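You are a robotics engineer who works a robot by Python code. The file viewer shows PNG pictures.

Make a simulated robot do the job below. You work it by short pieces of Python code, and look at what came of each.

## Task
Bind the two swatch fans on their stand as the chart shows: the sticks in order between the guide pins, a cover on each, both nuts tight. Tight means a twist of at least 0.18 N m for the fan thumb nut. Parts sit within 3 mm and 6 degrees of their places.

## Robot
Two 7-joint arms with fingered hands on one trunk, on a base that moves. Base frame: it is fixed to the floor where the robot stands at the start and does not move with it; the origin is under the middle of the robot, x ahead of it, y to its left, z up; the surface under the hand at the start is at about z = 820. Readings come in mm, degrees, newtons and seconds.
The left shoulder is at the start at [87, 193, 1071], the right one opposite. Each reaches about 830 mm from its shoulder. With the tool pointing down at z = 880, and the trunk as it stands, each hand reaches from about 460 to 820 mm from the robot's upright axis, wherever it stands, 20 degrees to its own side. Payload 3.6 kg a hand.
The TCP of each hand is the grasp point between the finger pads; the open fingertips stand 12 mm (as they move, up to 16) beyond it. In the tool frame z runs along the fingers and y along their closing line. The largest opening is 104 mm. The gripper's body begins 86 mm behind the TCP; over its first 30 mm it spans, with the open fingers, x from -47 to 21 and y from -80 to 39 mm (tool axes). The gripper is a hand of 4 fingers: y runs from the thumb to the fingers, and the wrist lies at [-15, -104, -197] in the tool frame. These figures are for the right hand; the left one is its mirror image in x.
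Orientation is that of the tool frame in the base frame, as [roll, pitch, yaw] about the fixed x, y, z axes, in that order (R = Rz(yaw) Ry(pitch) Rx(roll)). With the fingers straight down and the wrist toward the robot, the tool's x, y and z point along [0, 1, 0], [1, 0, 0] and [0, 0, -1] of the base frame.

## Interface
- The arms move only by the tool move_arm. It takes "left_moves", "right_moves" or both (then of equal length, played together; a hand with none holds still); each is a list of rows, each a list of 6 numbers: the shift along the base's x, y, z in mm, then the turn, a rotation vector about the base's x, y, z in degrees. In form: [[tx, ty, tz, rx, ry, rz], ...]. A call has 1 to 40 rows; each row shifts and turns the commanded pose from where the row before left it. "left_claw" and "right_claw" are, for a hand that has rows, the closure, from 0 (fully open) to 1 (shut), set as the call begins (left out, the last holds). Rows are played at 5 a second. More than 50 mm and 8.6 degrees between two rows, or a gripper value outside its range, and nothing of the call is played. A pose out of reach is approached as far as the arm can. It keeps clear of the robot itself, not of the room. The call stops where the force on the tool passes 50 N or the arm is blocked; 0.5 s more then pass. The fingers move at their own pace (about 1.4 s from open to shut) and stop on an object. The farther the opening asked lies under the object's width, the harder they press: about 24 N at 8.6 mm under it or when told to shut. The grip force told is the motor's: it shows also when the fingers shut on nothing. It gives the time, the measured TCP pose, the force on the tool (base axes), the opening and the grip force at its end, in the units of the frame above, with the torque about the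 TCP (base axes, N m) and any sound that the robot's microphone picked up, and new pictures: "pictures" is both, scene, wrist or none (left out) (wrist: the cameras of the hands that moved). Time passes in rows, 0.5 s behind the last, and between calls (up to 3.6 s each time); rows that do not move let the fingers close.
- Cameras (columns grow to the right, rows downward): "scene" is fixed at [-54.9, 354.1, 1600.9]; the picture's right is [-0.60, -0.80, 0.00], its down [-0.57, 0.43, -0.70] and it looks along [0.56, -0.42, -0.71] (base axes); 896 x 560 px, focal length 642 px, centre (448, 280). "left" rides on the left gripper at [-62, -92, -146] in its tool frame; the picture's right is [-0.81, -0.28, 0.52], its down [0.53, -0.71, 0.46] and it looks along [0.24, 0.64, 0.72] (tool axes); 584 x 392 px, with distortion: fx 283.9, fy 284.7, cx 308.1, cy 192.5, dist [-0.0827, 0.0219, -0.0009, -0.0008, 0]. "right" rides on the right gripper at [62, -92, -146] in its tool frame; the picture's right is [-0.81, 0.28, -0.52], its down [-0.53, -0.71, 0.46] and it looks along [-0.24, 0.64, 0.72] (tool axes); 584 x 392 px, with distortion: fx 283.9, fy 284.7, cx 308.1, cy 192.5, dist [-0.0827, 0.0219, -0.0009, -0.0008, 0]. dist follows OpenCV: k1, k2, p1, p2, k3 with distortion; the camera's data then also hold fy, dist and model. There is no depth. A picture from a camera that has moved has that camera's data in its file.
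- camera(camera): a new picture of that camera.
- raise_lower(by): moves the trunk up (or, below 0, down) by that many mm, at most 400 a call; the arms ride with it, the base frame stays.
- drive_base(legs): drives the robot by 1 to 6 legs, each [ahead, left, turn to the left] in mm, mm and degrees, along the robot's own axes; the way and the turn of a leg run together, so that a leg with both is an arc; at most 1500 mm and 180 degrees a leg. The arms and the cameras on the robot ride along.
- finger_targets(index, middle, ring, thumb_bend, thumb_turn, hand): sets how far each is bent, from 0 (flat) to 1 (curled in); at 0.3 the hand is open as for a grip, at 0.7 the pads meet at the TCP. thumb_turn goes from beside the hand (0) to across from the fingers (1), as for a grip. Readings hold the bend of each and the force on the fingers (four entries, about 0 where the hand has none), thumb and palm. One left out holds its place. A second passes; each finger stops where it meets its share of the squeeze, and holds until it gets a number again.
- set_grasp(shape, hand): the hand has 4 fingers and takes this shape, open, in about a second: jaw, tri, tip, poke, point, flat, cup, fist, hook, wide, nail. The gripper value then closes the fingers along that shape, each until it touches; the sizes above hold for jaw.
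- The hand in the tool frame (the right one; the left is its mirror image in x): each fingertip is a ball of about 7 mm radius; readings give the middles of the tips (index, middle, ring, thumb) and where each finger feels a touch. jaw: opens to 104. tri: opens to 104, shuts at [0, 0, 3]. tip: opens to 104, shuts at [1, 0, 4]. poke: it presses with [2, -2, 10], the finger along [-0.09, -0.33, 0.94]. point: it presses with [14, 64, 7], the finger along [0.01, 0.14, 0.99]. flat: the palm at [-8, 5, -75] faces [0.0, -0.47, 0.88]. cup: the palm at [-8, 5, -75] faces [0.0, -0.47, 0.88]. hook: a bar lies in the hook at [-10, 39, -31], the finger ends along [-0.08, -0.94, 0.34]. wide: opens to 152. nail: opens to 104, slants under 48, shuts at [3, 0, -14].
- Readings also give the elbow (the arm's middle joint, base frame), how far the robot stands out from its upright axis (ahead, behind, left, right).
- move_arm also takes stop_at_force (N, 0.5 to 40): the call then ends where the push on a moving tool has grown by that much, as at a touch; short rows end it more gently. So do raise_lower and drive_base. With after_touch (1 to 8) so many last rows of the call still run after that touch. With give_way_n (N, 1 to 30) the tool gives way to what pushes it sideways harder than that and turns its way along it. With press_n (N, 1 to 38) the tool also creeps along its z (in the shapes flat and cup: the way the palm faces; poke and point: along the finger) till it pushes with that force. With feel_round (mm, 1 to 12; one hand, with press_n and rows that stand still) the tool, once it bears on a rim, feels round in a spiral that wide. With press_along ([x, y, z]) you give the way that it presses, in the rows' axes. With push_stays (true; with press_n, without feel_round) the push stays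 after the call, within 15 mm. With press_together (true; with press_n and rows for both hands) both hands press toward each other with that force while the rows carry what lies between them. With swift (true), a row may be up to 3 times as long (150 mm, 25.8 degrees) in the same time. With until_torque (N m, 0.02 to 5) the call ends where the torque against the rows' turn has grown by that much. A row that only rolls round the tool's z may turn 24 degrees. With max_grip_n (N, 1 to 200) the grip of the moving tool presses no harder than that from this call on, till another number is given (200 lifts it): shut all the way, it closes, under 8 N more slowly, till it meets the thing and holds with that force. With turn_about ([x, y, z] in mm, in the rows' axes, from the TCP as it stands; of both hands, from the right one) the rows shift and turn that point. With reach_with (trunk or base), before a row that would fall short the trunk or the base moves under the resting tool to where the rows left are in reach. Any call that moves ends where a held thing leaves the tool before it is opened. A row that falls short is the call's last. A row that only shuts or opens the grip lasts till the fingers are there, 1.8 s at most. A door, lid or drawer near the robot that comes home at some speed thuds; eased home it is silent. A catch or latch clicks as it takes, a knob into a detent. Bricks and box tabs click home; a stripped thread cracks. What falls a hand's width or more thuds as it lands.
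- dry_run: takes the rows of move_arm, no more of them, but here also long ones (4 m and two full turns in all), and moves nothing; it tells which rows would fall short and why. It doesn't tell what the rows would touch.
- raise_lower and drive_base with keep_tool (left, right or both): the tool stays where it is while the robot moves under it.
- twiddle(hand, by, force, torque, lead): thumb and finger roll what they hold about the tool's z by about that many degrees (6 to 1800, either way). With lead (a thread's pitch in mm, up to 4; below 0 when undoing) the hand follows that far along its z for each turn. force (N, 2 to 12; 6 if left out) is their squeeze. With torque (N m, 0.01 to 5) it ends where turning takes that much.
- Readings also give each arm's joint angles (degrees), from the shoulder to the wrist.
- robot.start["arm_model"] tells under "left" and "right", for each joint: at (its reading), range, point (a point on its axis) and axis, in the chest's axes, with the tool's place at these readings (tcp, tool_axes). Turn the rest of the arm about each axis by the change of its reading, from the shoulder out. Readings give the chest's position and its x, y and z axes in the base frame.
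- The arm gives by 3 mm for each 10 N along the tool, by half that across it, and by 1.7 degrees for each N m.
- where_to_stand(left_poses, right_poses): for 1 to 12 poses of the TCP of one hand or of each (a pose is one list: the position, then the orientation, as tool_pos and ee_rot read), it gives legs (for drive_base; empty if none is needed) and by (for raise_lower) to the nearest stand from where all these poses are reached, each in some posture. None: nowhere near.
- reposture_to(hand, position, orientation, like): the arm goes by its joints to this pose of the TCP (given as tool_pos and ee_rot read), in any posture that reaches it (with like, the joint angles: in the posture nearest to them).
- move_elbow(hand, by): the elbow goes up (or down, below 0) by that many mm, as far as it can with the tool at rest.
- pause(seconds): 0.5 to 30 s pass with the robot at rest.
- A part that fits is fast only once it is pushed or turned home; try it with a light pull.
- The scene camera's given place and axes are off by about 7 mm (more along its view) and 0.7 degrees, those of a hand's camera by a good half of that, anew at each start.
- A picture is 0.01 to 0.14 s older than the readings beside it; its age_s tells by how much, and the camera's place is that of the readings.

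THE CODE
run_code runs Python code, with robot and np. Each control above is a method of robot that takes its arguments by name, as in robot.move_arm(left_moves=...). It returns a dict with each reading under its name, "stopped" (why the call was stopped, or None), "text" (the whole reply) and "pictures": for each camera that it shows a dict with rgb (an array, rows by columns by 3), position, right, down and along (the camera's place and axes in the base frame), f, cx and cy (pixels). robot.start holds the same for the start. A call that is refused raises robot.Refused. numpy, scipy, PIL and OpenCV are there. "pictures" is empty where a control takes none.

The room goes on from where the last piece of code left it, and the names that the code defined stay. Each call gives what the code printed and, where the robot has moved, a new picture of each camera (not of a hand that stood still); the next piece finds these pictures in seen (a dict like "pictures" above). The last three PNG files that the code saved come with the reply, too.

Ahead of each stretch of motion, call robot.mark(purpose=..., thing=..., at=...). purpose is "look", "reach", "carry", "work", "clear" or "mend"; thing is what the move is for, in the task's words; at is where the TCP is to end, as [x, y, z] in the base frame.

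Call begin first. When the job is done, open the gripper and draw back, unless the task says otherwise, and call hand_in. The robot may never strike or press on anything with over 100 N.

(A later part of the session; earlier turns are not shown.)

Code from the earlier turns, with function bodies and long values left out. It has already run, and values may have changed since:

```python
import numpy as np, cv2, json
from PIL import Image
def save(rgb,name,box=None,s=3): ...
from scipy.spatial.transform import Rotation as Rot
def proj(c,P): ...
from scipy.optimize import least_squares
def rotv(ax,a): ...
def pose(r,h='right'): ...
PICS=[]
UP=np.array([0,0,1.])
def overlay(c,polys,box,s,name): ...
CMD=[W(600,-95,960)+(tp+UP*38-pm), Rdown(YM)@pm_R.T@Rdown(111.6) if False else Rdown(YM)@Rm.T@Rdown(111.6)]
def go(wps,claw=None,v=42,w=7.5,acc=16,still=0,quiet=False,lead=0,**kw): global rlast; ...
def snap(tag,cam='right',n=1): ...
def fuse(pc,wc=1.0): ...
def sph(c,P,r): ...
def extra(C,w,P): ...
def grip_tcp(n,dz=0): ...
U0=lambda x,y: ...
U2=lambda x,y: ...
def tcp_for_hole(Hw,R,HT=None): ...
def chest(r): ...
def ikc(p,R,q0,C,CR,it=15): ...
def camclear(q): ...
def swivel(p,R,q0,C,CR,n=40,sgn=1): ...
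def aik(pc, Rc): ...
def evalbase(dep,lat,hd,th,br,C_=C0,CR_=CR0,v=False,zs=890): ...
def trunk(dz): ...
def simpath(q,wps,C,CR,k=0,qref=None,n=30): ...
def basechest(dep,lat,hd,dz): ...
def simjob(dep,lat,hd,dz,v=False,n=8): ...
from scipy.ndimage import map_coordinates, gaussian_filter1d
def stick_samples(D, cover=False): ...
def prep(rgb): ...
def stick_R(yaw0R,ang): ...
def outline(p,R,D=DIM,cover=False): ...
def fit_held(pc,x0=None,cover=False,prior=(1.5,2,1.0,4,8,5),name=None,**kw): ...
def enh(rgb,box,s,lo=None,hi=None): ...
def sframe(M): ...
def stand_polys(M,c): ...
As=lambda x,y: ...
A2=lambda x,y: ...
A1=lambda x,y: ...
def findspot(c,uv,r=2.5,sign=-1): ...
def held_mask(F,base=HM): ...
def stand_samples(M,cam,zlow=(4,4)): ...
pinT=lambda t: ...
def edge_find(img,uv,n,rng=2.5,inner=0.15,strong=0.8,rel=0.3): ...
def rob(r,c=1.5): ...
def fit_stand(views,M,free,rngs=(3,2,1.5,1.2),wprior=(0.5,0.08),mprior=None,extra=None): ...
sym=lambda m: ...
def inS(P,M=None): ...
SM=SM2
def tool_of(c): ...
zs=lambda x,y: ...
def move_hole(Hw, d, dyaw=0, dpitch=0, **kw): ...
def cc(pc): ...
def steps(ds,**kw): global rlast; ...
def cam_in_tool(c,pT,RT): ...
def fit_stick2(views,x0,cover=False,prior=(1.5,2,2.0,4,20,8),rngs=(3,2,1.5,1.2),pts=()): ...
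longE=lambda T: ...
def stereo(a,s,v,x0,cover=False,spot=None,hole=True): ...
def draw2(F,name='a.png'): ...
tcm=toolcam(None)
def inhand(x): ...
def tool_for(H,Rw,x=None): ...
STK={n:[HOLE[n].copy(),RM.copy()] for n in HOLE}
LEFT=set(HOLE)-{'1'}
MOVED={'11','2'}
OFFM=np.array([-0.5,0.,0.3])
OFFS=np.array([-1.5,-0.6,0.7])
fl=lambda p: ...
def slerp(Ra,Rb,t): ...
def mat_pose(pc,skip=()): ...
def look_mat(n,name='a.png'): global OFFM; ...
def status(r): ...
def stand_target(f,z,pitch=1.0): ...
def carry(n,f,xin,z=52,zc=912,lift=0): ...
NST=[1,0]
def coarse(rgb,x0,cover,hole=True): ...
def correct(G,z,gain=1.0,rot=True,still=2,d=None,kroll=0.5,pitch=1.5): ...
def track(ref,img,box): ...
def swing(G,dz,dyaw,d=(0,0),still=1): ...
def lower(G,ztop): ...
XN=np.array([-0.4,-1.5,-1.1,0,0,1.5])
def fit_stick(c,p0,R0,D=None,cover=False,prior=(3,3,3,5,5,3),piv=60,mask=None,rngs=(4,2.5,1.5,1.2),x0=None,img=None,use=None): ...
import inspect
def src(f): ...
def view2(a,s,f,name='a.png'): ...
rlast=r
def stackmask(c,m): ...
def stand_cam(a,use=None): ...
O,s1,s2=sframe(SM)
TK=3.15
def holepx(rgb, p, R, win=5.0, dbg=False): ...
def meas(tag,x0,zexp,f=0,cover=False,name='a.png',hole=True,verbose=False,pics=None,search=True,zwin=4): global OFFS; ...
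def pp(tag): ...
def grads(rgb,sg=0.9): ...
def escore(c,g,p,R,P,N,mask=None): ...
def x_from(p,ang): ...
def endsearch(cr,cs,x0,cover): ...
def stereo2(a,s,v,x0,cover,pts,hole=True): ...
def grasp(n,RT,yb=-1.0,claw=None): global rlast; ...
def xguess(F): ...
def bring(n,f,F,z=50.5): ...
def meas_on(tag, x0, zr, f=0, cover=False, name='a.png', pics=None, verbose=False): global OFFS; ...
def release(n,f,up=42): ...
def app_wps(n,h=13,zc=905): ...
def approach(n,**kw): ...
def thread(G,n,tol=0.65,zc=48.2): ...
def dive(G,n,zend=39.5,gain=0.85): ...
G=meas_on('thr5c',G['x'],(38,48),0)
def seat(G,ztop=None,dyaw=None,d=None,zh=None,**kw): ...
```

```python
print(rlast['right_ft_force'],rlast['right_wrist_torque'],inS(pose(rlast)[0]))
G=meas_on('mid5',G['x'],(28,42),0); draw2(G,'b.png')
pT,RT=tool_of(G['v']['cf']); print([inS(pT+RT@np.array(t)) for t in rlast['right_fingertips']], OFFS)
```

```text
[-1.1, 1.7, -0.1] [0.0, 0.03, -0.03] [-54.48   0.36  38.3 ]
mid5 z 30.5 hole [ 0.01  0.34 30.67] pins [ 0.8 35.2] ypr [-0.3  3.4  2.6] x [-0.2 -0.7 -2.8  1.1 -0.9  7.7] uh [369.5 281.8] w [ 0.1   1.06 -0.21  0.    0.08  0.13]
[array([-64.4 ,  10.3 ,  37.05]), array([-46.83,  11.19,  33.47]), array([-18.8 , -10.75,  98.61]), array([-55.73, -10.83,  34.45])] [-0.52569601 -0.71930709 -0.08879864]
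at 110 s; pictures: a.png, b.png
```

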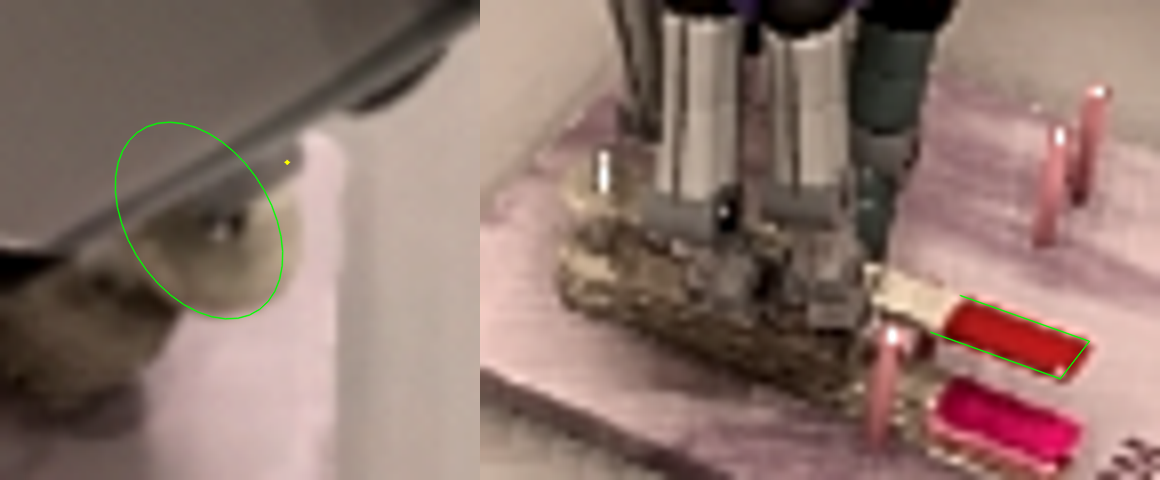

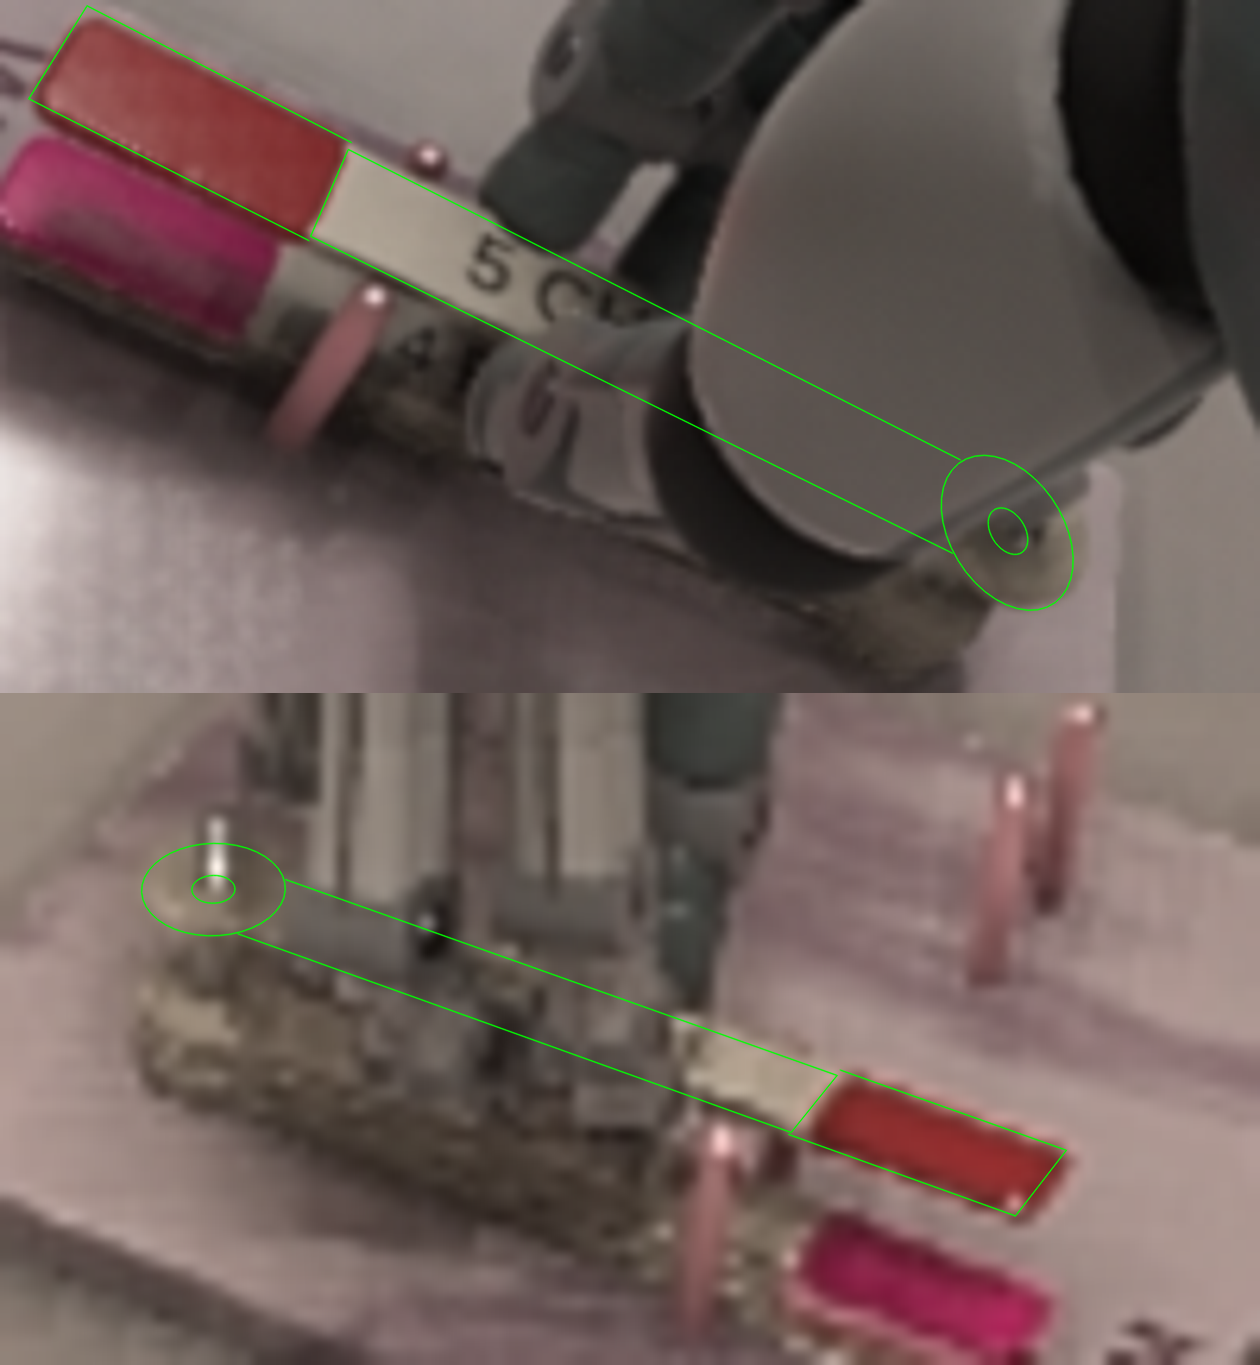

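```python
Hc=G['Hw']-OFFS; Rz=rotv(UP,np.radians(1.1)); p=Hc+Rz@(CMD[0]-Hc)-0.2*s2; R=Rz@CMD[1]
r=go([(p+UP*0.2,R),(p-UP*4,R),(p-UP*13.5,R)],v=5,w=1.5,acc=2.0,quiet=True,stop_at_force=4); status(r)
a=snap('down',n=2); s=snap('down','scene',n=3); view2(a,s,0)
```

```text
t 111.1 None q [53.5, 76.6, -68.4, 57.5, 139.5, -78.3, -111.8] F [-2.8, 2.1, 3.5] w 6.8 [7.1, 5.5, 0.1, 0.0, 9.9, 0.0] err [-0.3  0.8  1.2]
at 111 s; pictures: scene, right, a.png
```

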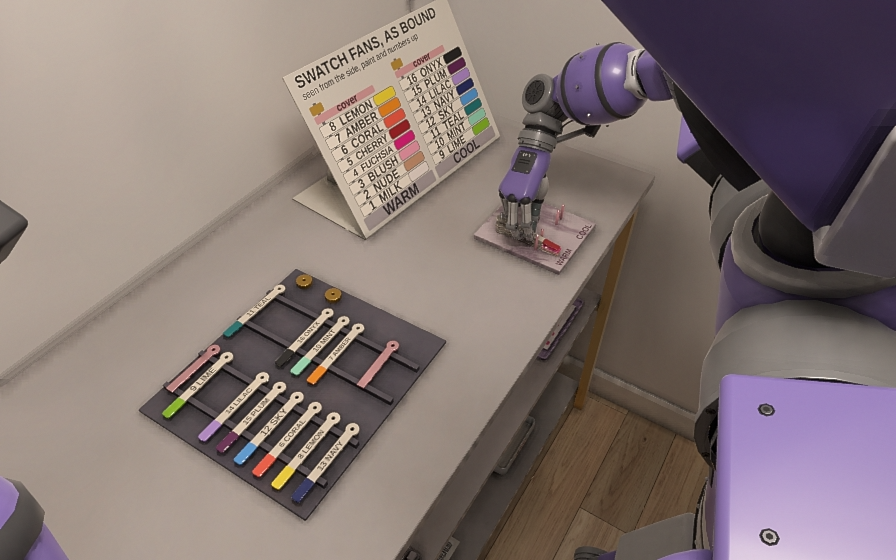

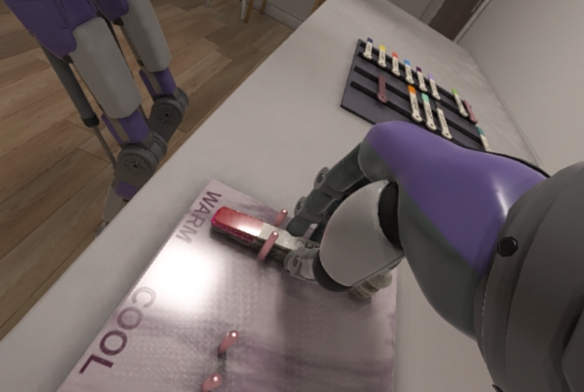

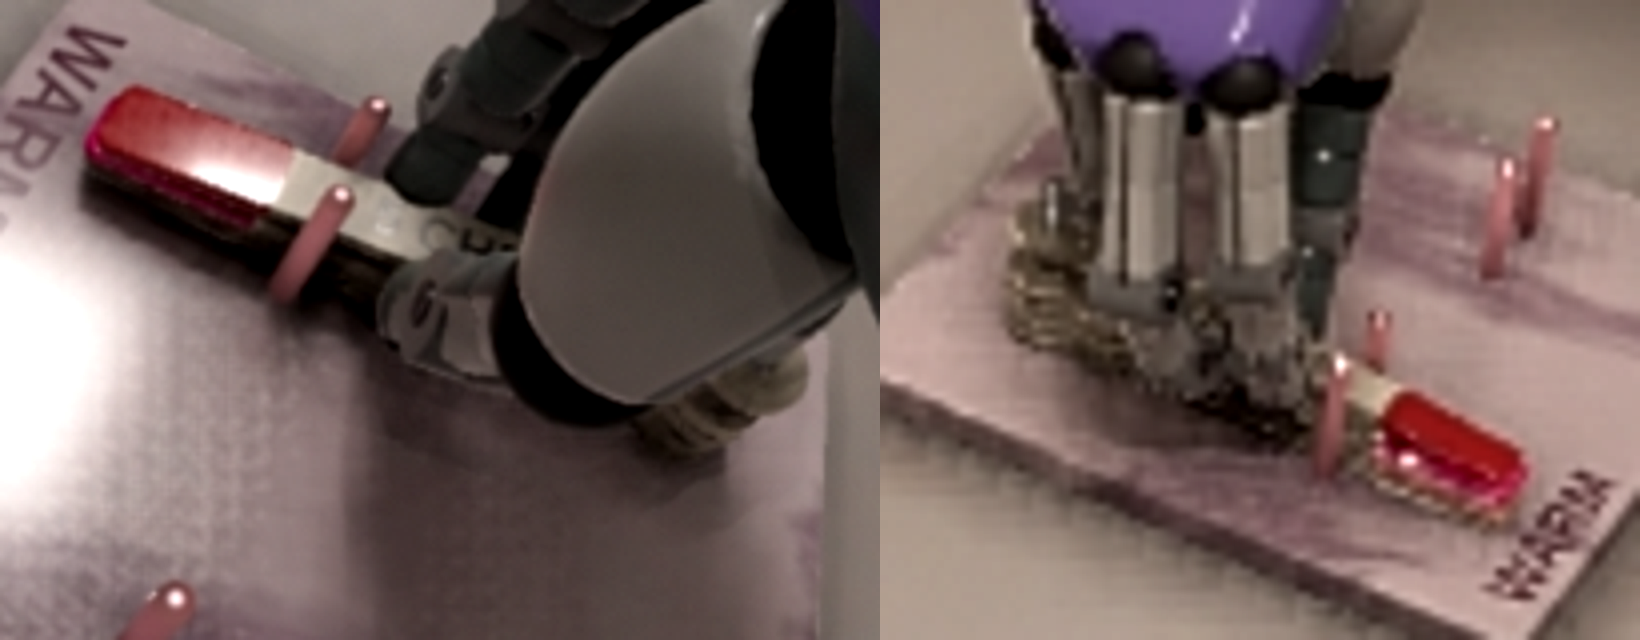

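```python
a,s=release('5',0)
```

```text
t 114.1 None q [54.9, 82.3, -66.3, 64.8, 138.8, -79.2, -107.2] F [0.1, -0.2, -0.1] w 12.9 [0.0, 0.0, 0.0, 0.0, 0.1, 0.0] err [0.  0.6 0. ]
at 114 s; pictures: scene, right, c.png
```

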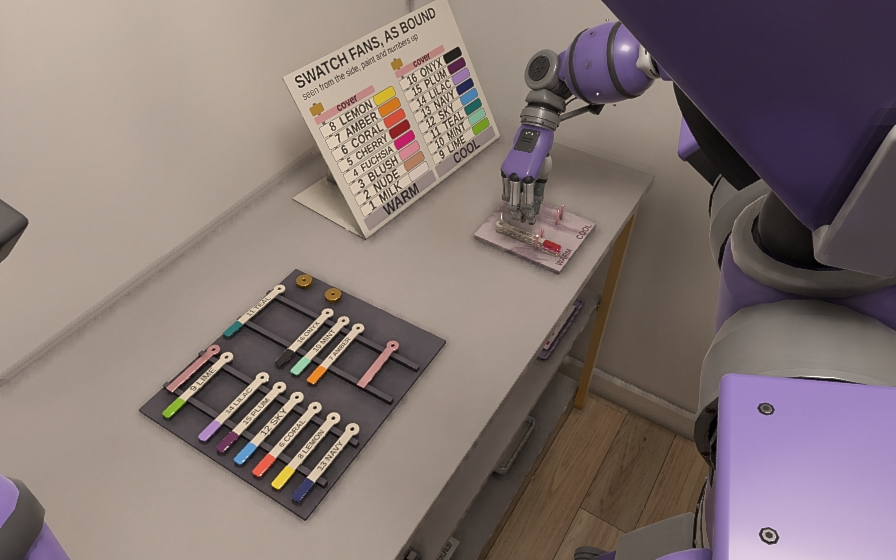

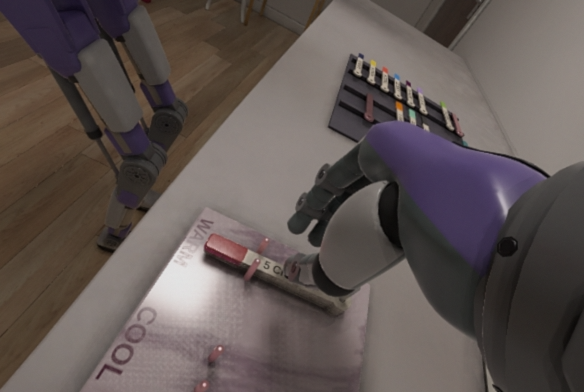

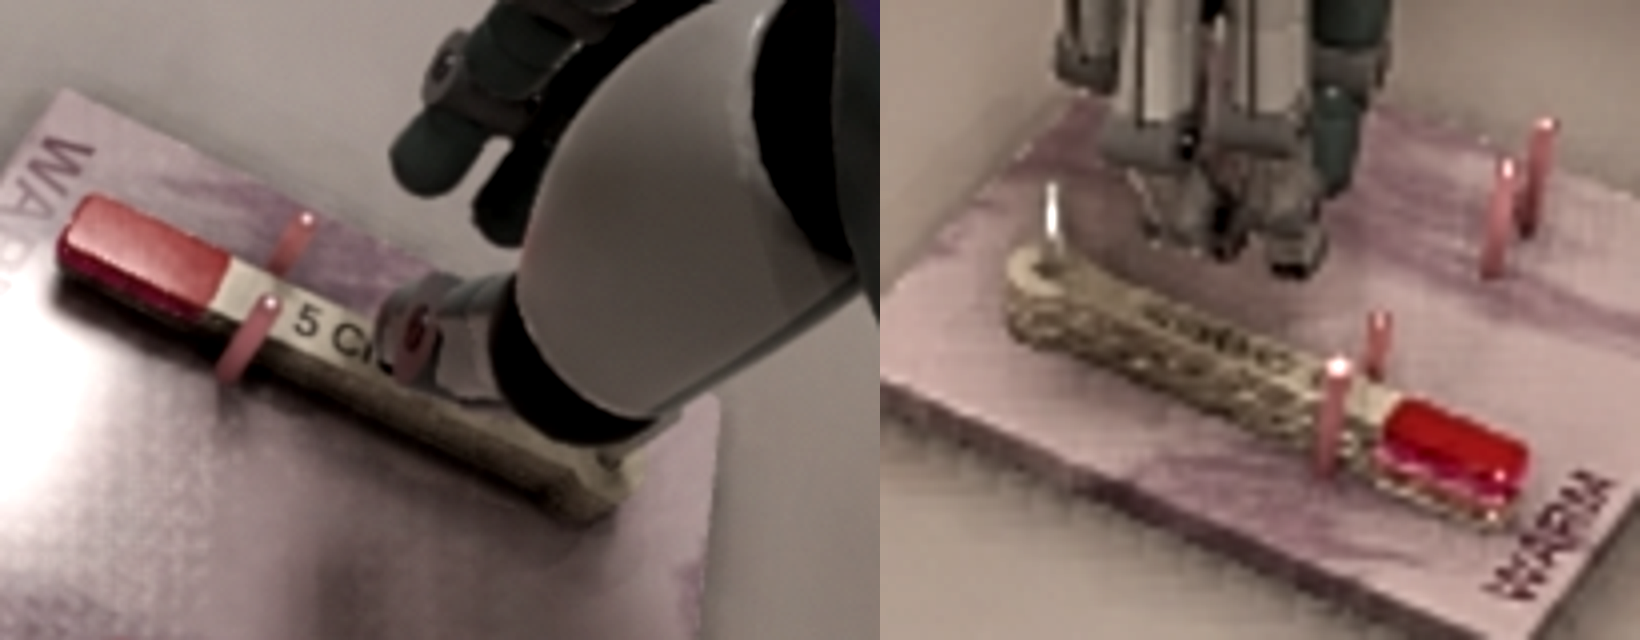

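```python
def stand_shift(s,ref,boxes=None):
    out=[]
    for nm,(x0,y0,x1,y1) in (('Lcorner',(470,228,490,246)),('Ncorner',(548,258,572,276)),('Rcorner',(580,215,600,240)),('coolpins',(553,200,570,226)),('chart',(470,110,500,150))):
        A=cv2.GaussianBlur(ref['c']['rgb'].astype(np.float32).mean(2),(0,0),0.8); B=cv2.GaussianBlur(s['c']['rgb'].astype(np.float32).mean(2),(0,0),0.8)
        J,I=np.meshgrid(np.arange(x0,x1),np.arange(y0,y1)); a_=A[I,J]
        def f(t): return (map_coordinates(B,[I+t[1],J+t[0]],order=3)*t[2]+t[3]-a_).ravel()
        t=least_squares(f,[0,0,1,0],loss='soft_l1',diff_step=None,x_scale=[1,1,.05,5]).x; out.append((nm,np.round(t[:2],2).tolist()))
    return out
rels=[p for p in PICS if p['cam']=='scene' and p['tag']=='rel']
for q in rels[1:]: print(stand_shift(q,rels[0]))
Image.fromarray(np.hstack([enh(q['c']['rgb'],(520,195,600,275),8,30,220) for q in (rels[-2],rels[-1])])).save('a.png')
```

```text
[('Lcorner', [-0.0, -0.0]), ('Ncorner', [0.0, 0.0]), ('Rcorner', [-0.0, -0.0]), ('coolpins', [0.0, -0.04]), ('chart', [0.0, 0.0])]
[('Lcorner', [-0.0, -0.0]), ('Ncorner', [0.0, -0.01]), ('Rcorner', [-0.0, -0.0]), ('coolpins', [0.0, -0.03]), ('chart', [-0.0, 0.0])]
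[('Lcorner', [0.0, -0.0]), ('Ncorner', [-0.0, -0.0]), ('Rcorner', [0.0, -0.0]), ('coolpins', [0.0, -0.04]), ('chart', [0.0, 0.0])]
at 114 s; pictures: a.png
```

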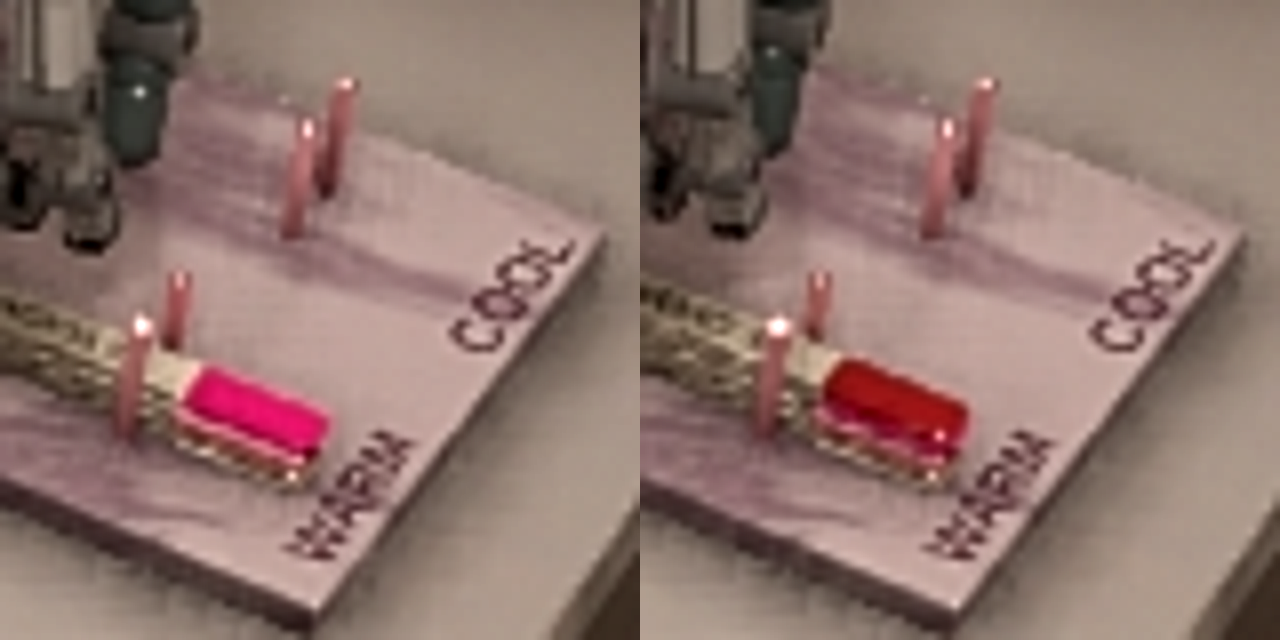

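```python
MOVED.add('9')
r=approach('6'); F,RT=look_mat('6')
```

```text
t 117.7 None q [60.4, 18.1, -68.4, 92.9, 8.8, -80.0, 81.8] F [1.1, 0.8, -0.3] w 12.9 [0.0, 0.1, 0.1, 0.1, 0.0, 0.1] err [ 0.5 -0.5 -0.3]
look 6 w [ 0.5   0.08  0.25 -0.   -0.05  0.02] 1 stick [ 0.29 -0.05  0.02  0.2   0.02 -0.  ] rms 0.32 off [ 1.   -0.61  0.64]
at 118 s; pictures: scene, right, a.png
```

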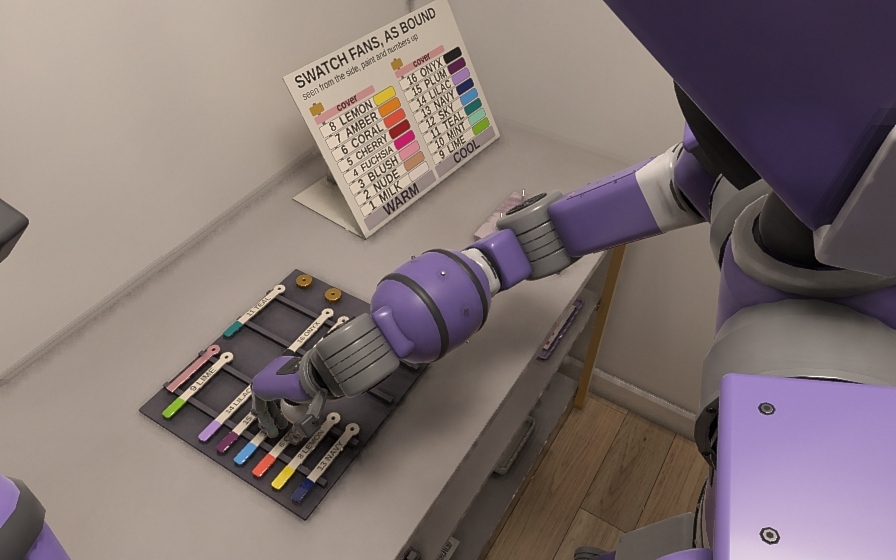

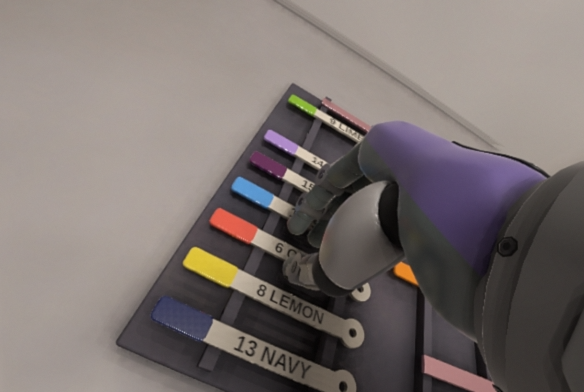

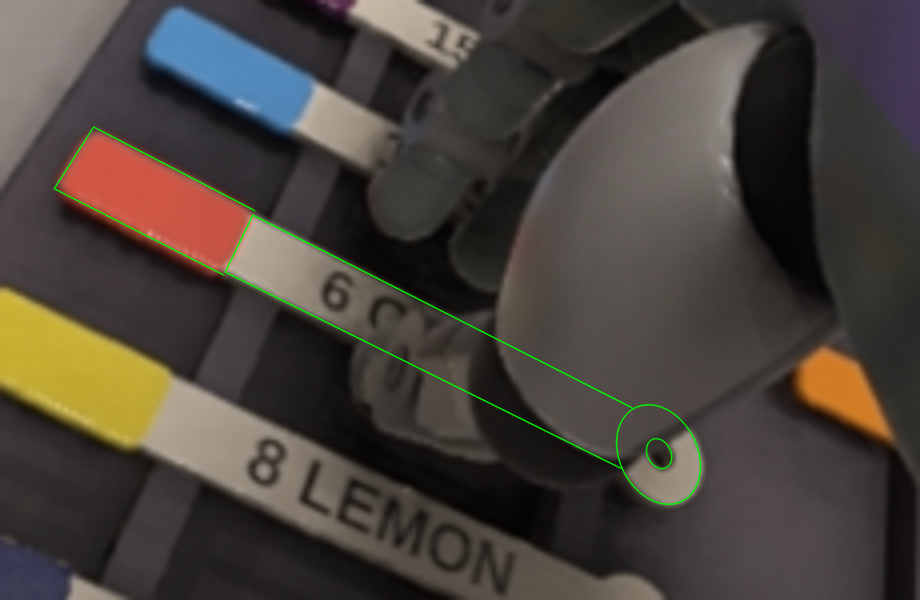

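```python
iCool=snap('coolpost','scene',n=8)
GC=0.945; GF=24
def grasp(n,RT,yb=-1.0,claw=None):
    global rlast
    x=np.array(XN,float); x[1]=yb
    p,R=tool_for(*STK[n],x); Rc=R@RT.T@CMD[1]; Rc=slerp(R,Rc,0.7)
    r=go([(p-OFFM+UP*6,Rc),(p-OFFM,Rc)],v=8,acc=5,quiet=True,claw=claw); status(r)
    a=snap('at'+n,n=2)
    r=robot.move_arm(right_moves=[[0]*6],right_claw=GC,max_grip_n=GF); rlast=r; status(r); print(r['right_fingertips'],r['right_touch'],r['right_grasp_force'])
    b=snap('grip'+n,n=2); LEFT.discard(n)
    cov=n[0]=='c'; Fa=fit_held(a,x,cover=cov,prior=(1.5,3,1,4,.3,2.5)); Fb=fit_held(b,XN,cover=cov,prior=(1.5,3,1,4,1,4))
    print('at',np.round(Fa['x'],1),'grip',np.round(Fb['x'],1),np.round(proj(tcm,Fb['p']),1))
    Image.fromarray(np.hstack([enh(q['c']['rgb'],(205,165,405,345),4,20,230) for q in (a,b)])).save('b.png'); return a,b,Fb
a,b,F=grasp('6',RT,-1.2)
```

```text
t 118.6 None q [59.4, 17.6, -68.8, 91.2, 7.6, -78.3, 82.2] F [-0.6, 0.2, 2.8] w 13.0 [0.1, 2.1, 0.0, 0.0, 0.0, 0.0] err [ 0.6 -1.2  1.9]
t 119.5 None q [59.4, 17.7, -68.9, 91.3, 7.5, -78.3, 82.3] F [-0.9, 0.6, 2.6] w 8.6 [5.6, 7.3, 0.1, 0.0, 11.0, 0.0] err [ 0.4 -0.5 -0.5]
[[9.4, 11.0, 3.6], [-9.0, 11.5, 2.3], [-25.5, -7.5, -61.1], [-0.3, -10.5, 2.9]] [[9.2, 6.3, 3.4], [-9.5, 6.2, 2.8], None, [0.0, -6.1, 2.8]] 10.2
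at [-0.2 -0.6 -1.3  0.1  0.3  1.4] grip [-0.3 -0.7  0.1  1.2 -0.4  1.9] [372.5 280.5]
at 120 s; pictures: scene, right, b.png
```

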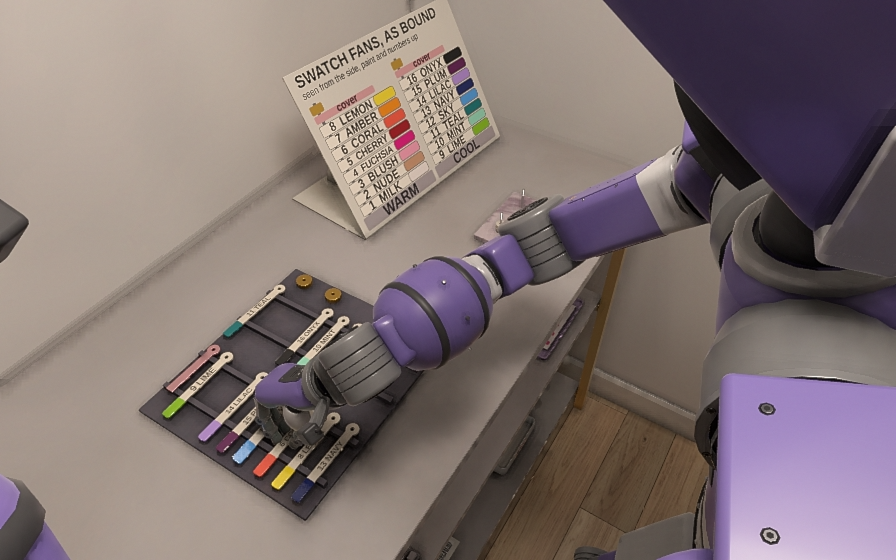

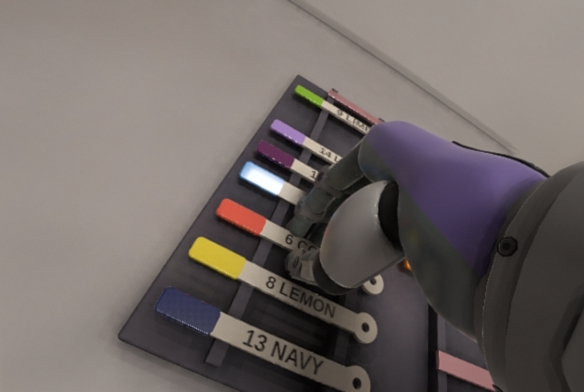

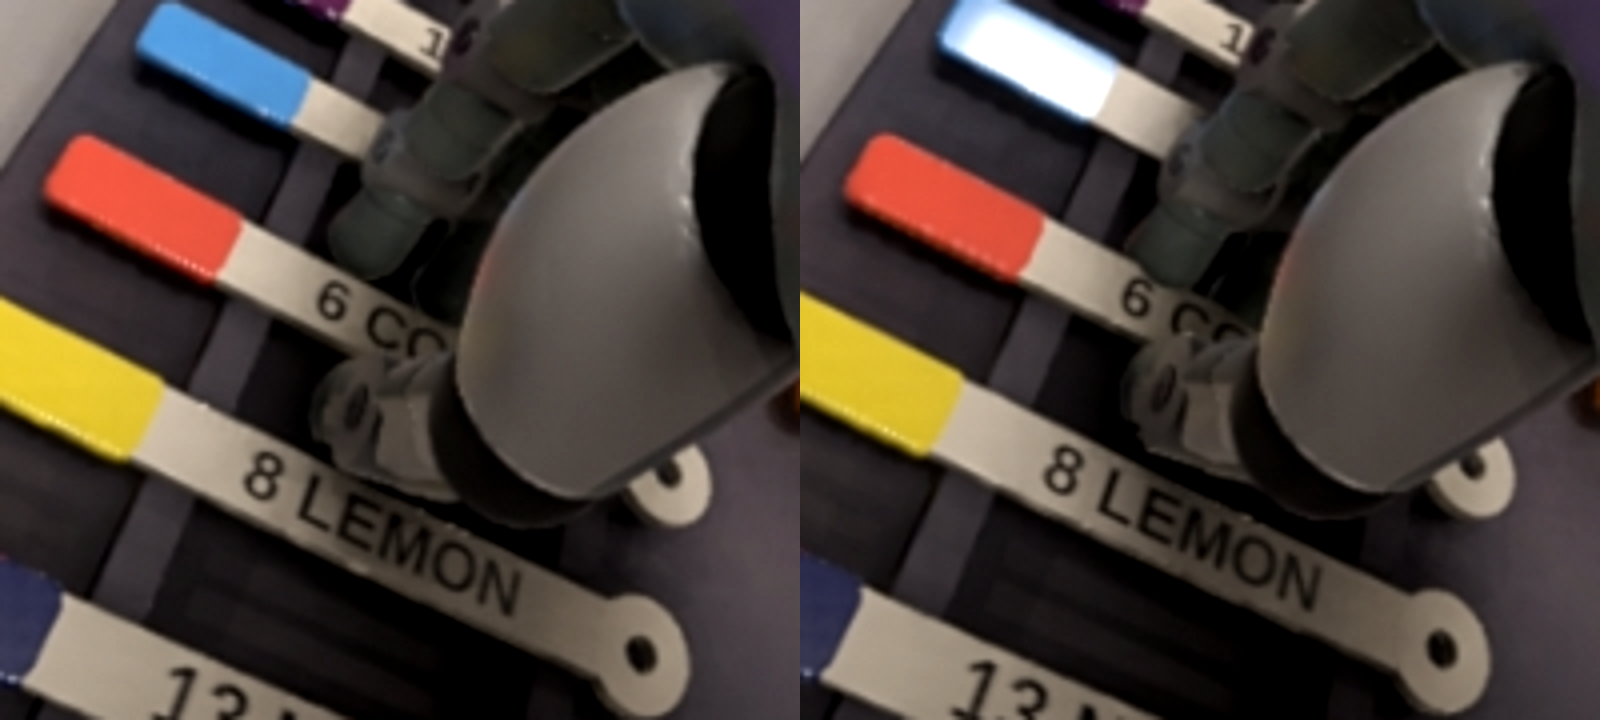

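```python
G=bring('6',0,F,z=51)
save(G['s']['c']['rgb'],'b.png',(130,260,460,530),3.5)
```

```text
t 123.8 None q [50.9, 81.2, -62.4, 64.7, 136.7, -78.1, -106.6] F [0.2, 0.9, -0.9] w 9.2 [3.8, 3.6, 0.0, 0.1, 7.4, 0.1] err [-0.3 -2.1  0.5]
[[9.4, 11.0, 3.6], [-9.3, 11.3, 2.8], [-24.4, -4.3, -65.9], [-0.3, -11.4, 1.7]] [[7.6, 6.5, 3.4], [-9.0, 5.5, 3.2], None, [0.7, -5.6, 2.3]]
hov6 hole [-1.08 -1.39 48.51] ('tri', [-0.47, -1.05, 48.06], [0.08, 0.08], 0.58) pins [-2.1 51.4] ypr [0.5 2.2 3. ] x [-0.7 -2.  -2.8  1.3  0.5  6.7] uh [371.5 279.6] w [-0.74 -0.55 -0.26 -0.01  0.04 -0.15]
at 124 s; pictures: scene, right, a.png, b.png
```

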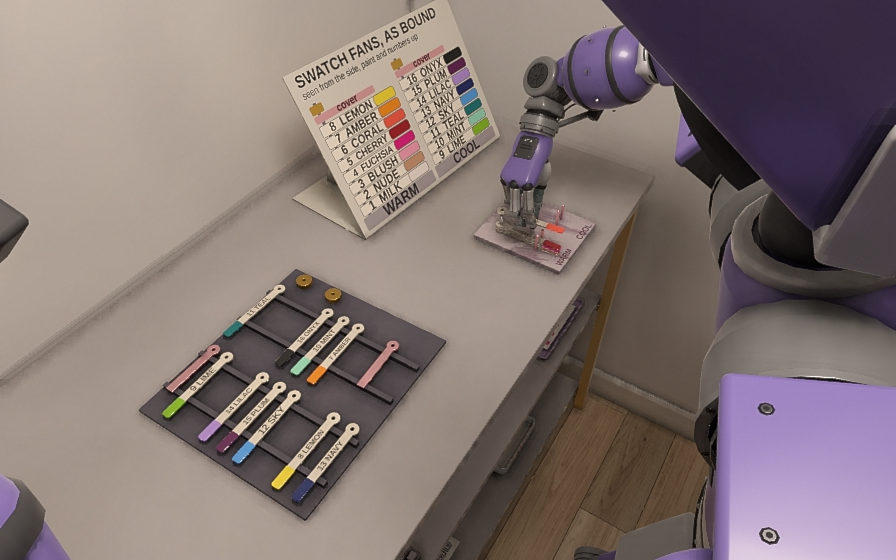

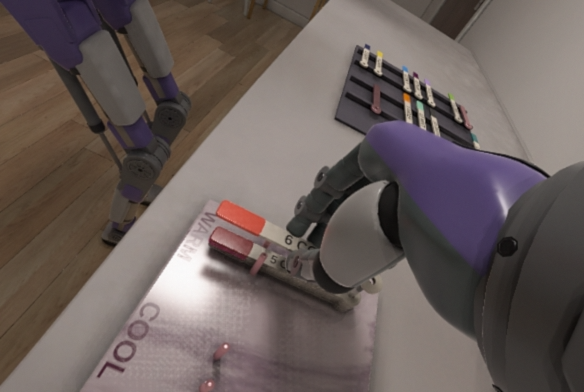

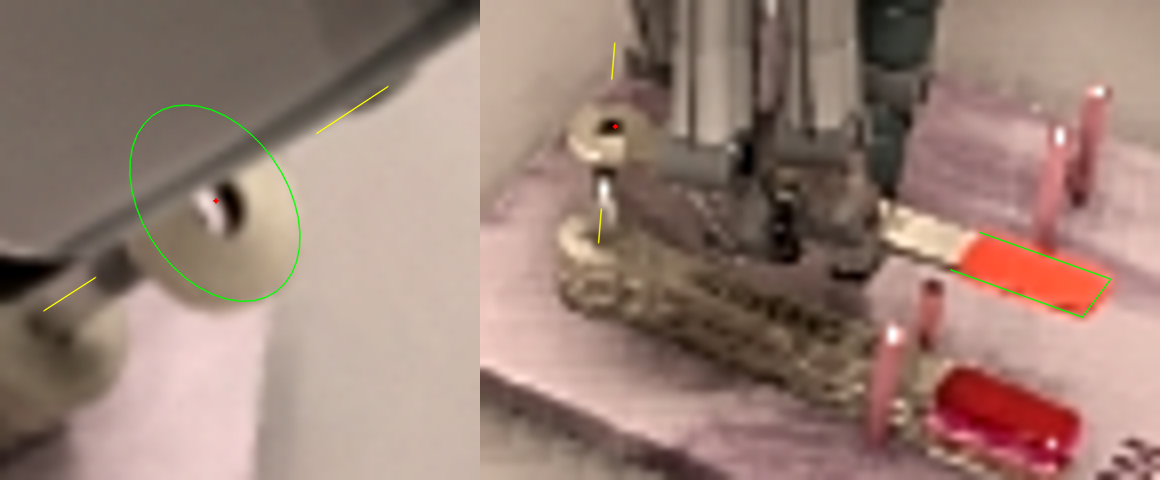

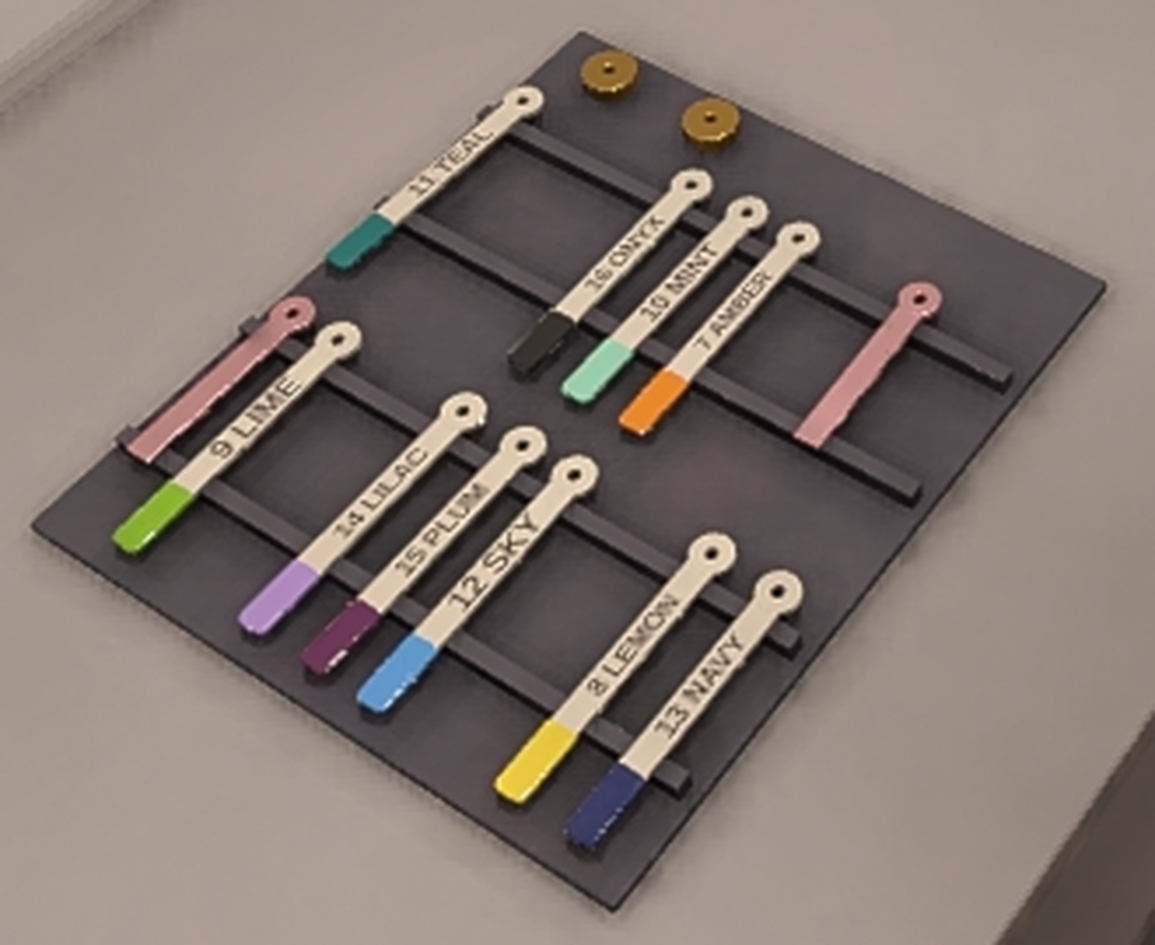

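```python
_s=inspect.getsource(stand_samples).replace("for t in np.linspace(1,16,10):","for t in np.linspace(NST[f]*TK+(1 if NST[f]==0 else 3.5),max(31,NST[f]*TK+6),16):")
exec(_s); 
def stackmask(c,m):
    O,s1,s2=sframe(SM)
    for g in (0,1):
        if NST[g]:
            Og=O-g*SM['sp']*s2; mm=np.zeros_like(m)
            for z in (0,NST[g]*TK/2,NST[g]*TK):
                q=np.array([Og+a_*s1+b_*s2+UP*z for a_,b_ in ((10,9),(-117,7.5),(-117,-7.5),(10,-9))])
                cv2.fillPoly(mm,[np.round(proj(c,q)).astype(np.int32)],1)
            for pb in (Og-SM['ag']*s1-SM['sg']*s2,Og):
                cv2.line(mm,tuple(np.round(proj(c,pb+UP*(0 if pb is not Og else NST[g]*TK+6))).astype(int)),tuple(np.round(proj(c,pb+UP*(33 if pb is not Og else 44))).astype(int)),0,11)
            m|=mm
    return m
_m=inspect.getsource(meas).replace("(t=='shank%d'%f and zs<6)","t=='shank%d'%f").replace("m=held_mask(dict(p=p,R=R)); cv2.fillPoly(m,[np.array([(338,305),(368,283),(378,290),(346,313)],np.int32)],0); cv2.circle(m,(int(uh[0]-1),int(uh[1]+1)),15,1,-1)","m=held_mask(dict(p=p,R=R)); cv2.fillPoly(m,[np.array([(336,292),(346,288),(368,278),(378,290),(346,313)],np.int32)],0); cv2.circle(m,(int(uh[0]-1),int(uh[1]+1)),13,1,-1)")
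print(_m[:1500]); MEAS_SRC=_m; exec(_m)
G=meas('hov6',G['x'],48.3,0,pics=pp('hov6'),search=False,verbose=True)
c=dict(G['v']['cf']); c['rgb']=np.clip((G['a']['c']['rgb']-40.)*2.2,0,255).astype(np.uint8); P,N,Tg,T=stand_samples(SM,c['position'])
im=overlay(c,[(p_,(0,255,0)) for p_ in P[np.isin(T,['shank0','post0','tip0'])]]+[(G['Hw'],(255,0,0))],(335,262,395,312),16,None)
im2=overlay(c,[],(335,262,395,312),16,None); Image.fromarray(np.hstack([im,im2])).save('b.png')
```

```text
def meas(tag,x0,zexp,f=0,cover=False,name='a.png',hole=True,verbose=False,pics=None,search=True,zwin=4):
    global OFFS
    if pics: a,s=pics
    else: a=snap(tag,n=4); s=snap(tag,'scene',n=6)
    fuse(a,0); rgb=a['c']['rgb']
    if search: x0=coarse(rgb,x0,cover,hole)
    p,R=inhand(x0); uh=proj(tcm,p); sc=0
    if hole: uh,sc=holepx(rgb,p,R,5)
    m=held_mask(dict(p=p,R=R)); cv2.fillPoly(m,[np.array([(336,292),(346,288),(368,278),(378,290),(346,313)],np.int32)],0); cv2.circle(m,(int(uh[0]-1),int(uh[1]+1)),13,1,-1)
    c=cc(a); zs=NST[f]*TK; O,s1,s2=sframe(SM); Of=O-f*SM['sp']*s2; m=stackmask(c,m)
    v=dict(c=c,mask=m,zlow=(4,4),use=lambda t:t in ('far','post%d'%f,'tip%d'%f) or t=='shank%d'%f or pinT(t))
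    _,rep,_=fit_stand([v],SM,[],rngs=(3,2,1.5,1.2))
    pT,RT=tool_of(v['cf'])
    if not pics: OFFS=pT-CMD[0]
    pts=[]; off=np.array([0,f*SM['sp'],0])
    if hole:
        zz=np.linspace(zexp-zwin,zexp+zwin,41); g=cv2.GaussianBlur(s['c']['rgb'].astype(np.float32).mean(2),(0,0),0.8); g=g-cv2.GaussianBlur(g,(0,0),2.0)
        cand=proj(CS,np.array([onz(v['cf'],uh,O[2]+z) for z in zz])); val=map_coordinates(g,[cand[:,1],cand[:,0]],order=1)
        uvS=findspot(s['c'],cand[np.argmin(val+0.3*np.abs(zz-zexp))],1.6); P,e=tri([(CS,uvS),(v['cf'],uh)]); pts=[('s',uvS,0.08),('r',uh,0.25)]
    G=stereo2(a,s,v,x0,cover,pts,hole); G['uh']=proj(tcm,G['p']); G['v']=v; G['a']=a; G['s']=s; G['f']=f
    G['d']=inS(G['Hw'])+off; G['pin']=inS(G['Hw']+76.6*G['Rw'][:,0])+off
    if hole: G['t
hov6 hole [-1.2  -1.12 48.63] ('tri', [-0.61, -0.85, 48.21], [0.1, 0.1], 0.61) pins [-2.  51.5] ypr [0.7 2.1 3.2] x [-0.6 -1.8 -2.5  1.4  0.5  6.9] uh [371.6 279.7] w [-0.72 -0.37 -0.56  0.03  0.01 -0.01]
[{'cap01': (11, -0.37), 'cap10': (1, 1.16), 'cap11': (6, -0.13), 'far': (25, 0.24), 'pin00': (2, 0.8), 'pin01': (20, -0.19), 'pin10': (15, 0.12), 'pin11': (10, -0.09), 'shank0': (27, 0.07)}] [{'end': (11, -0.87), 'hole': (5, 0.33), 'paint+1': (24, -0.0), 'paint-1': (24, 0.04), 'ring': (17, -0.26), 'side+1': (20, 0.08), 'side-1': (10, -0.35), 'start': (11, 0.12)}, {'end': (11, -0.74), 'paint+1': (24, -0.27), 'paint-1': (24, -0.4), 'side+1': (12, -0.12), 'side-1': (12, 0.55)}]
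at 124 s; pictures: a.png, b.png
```

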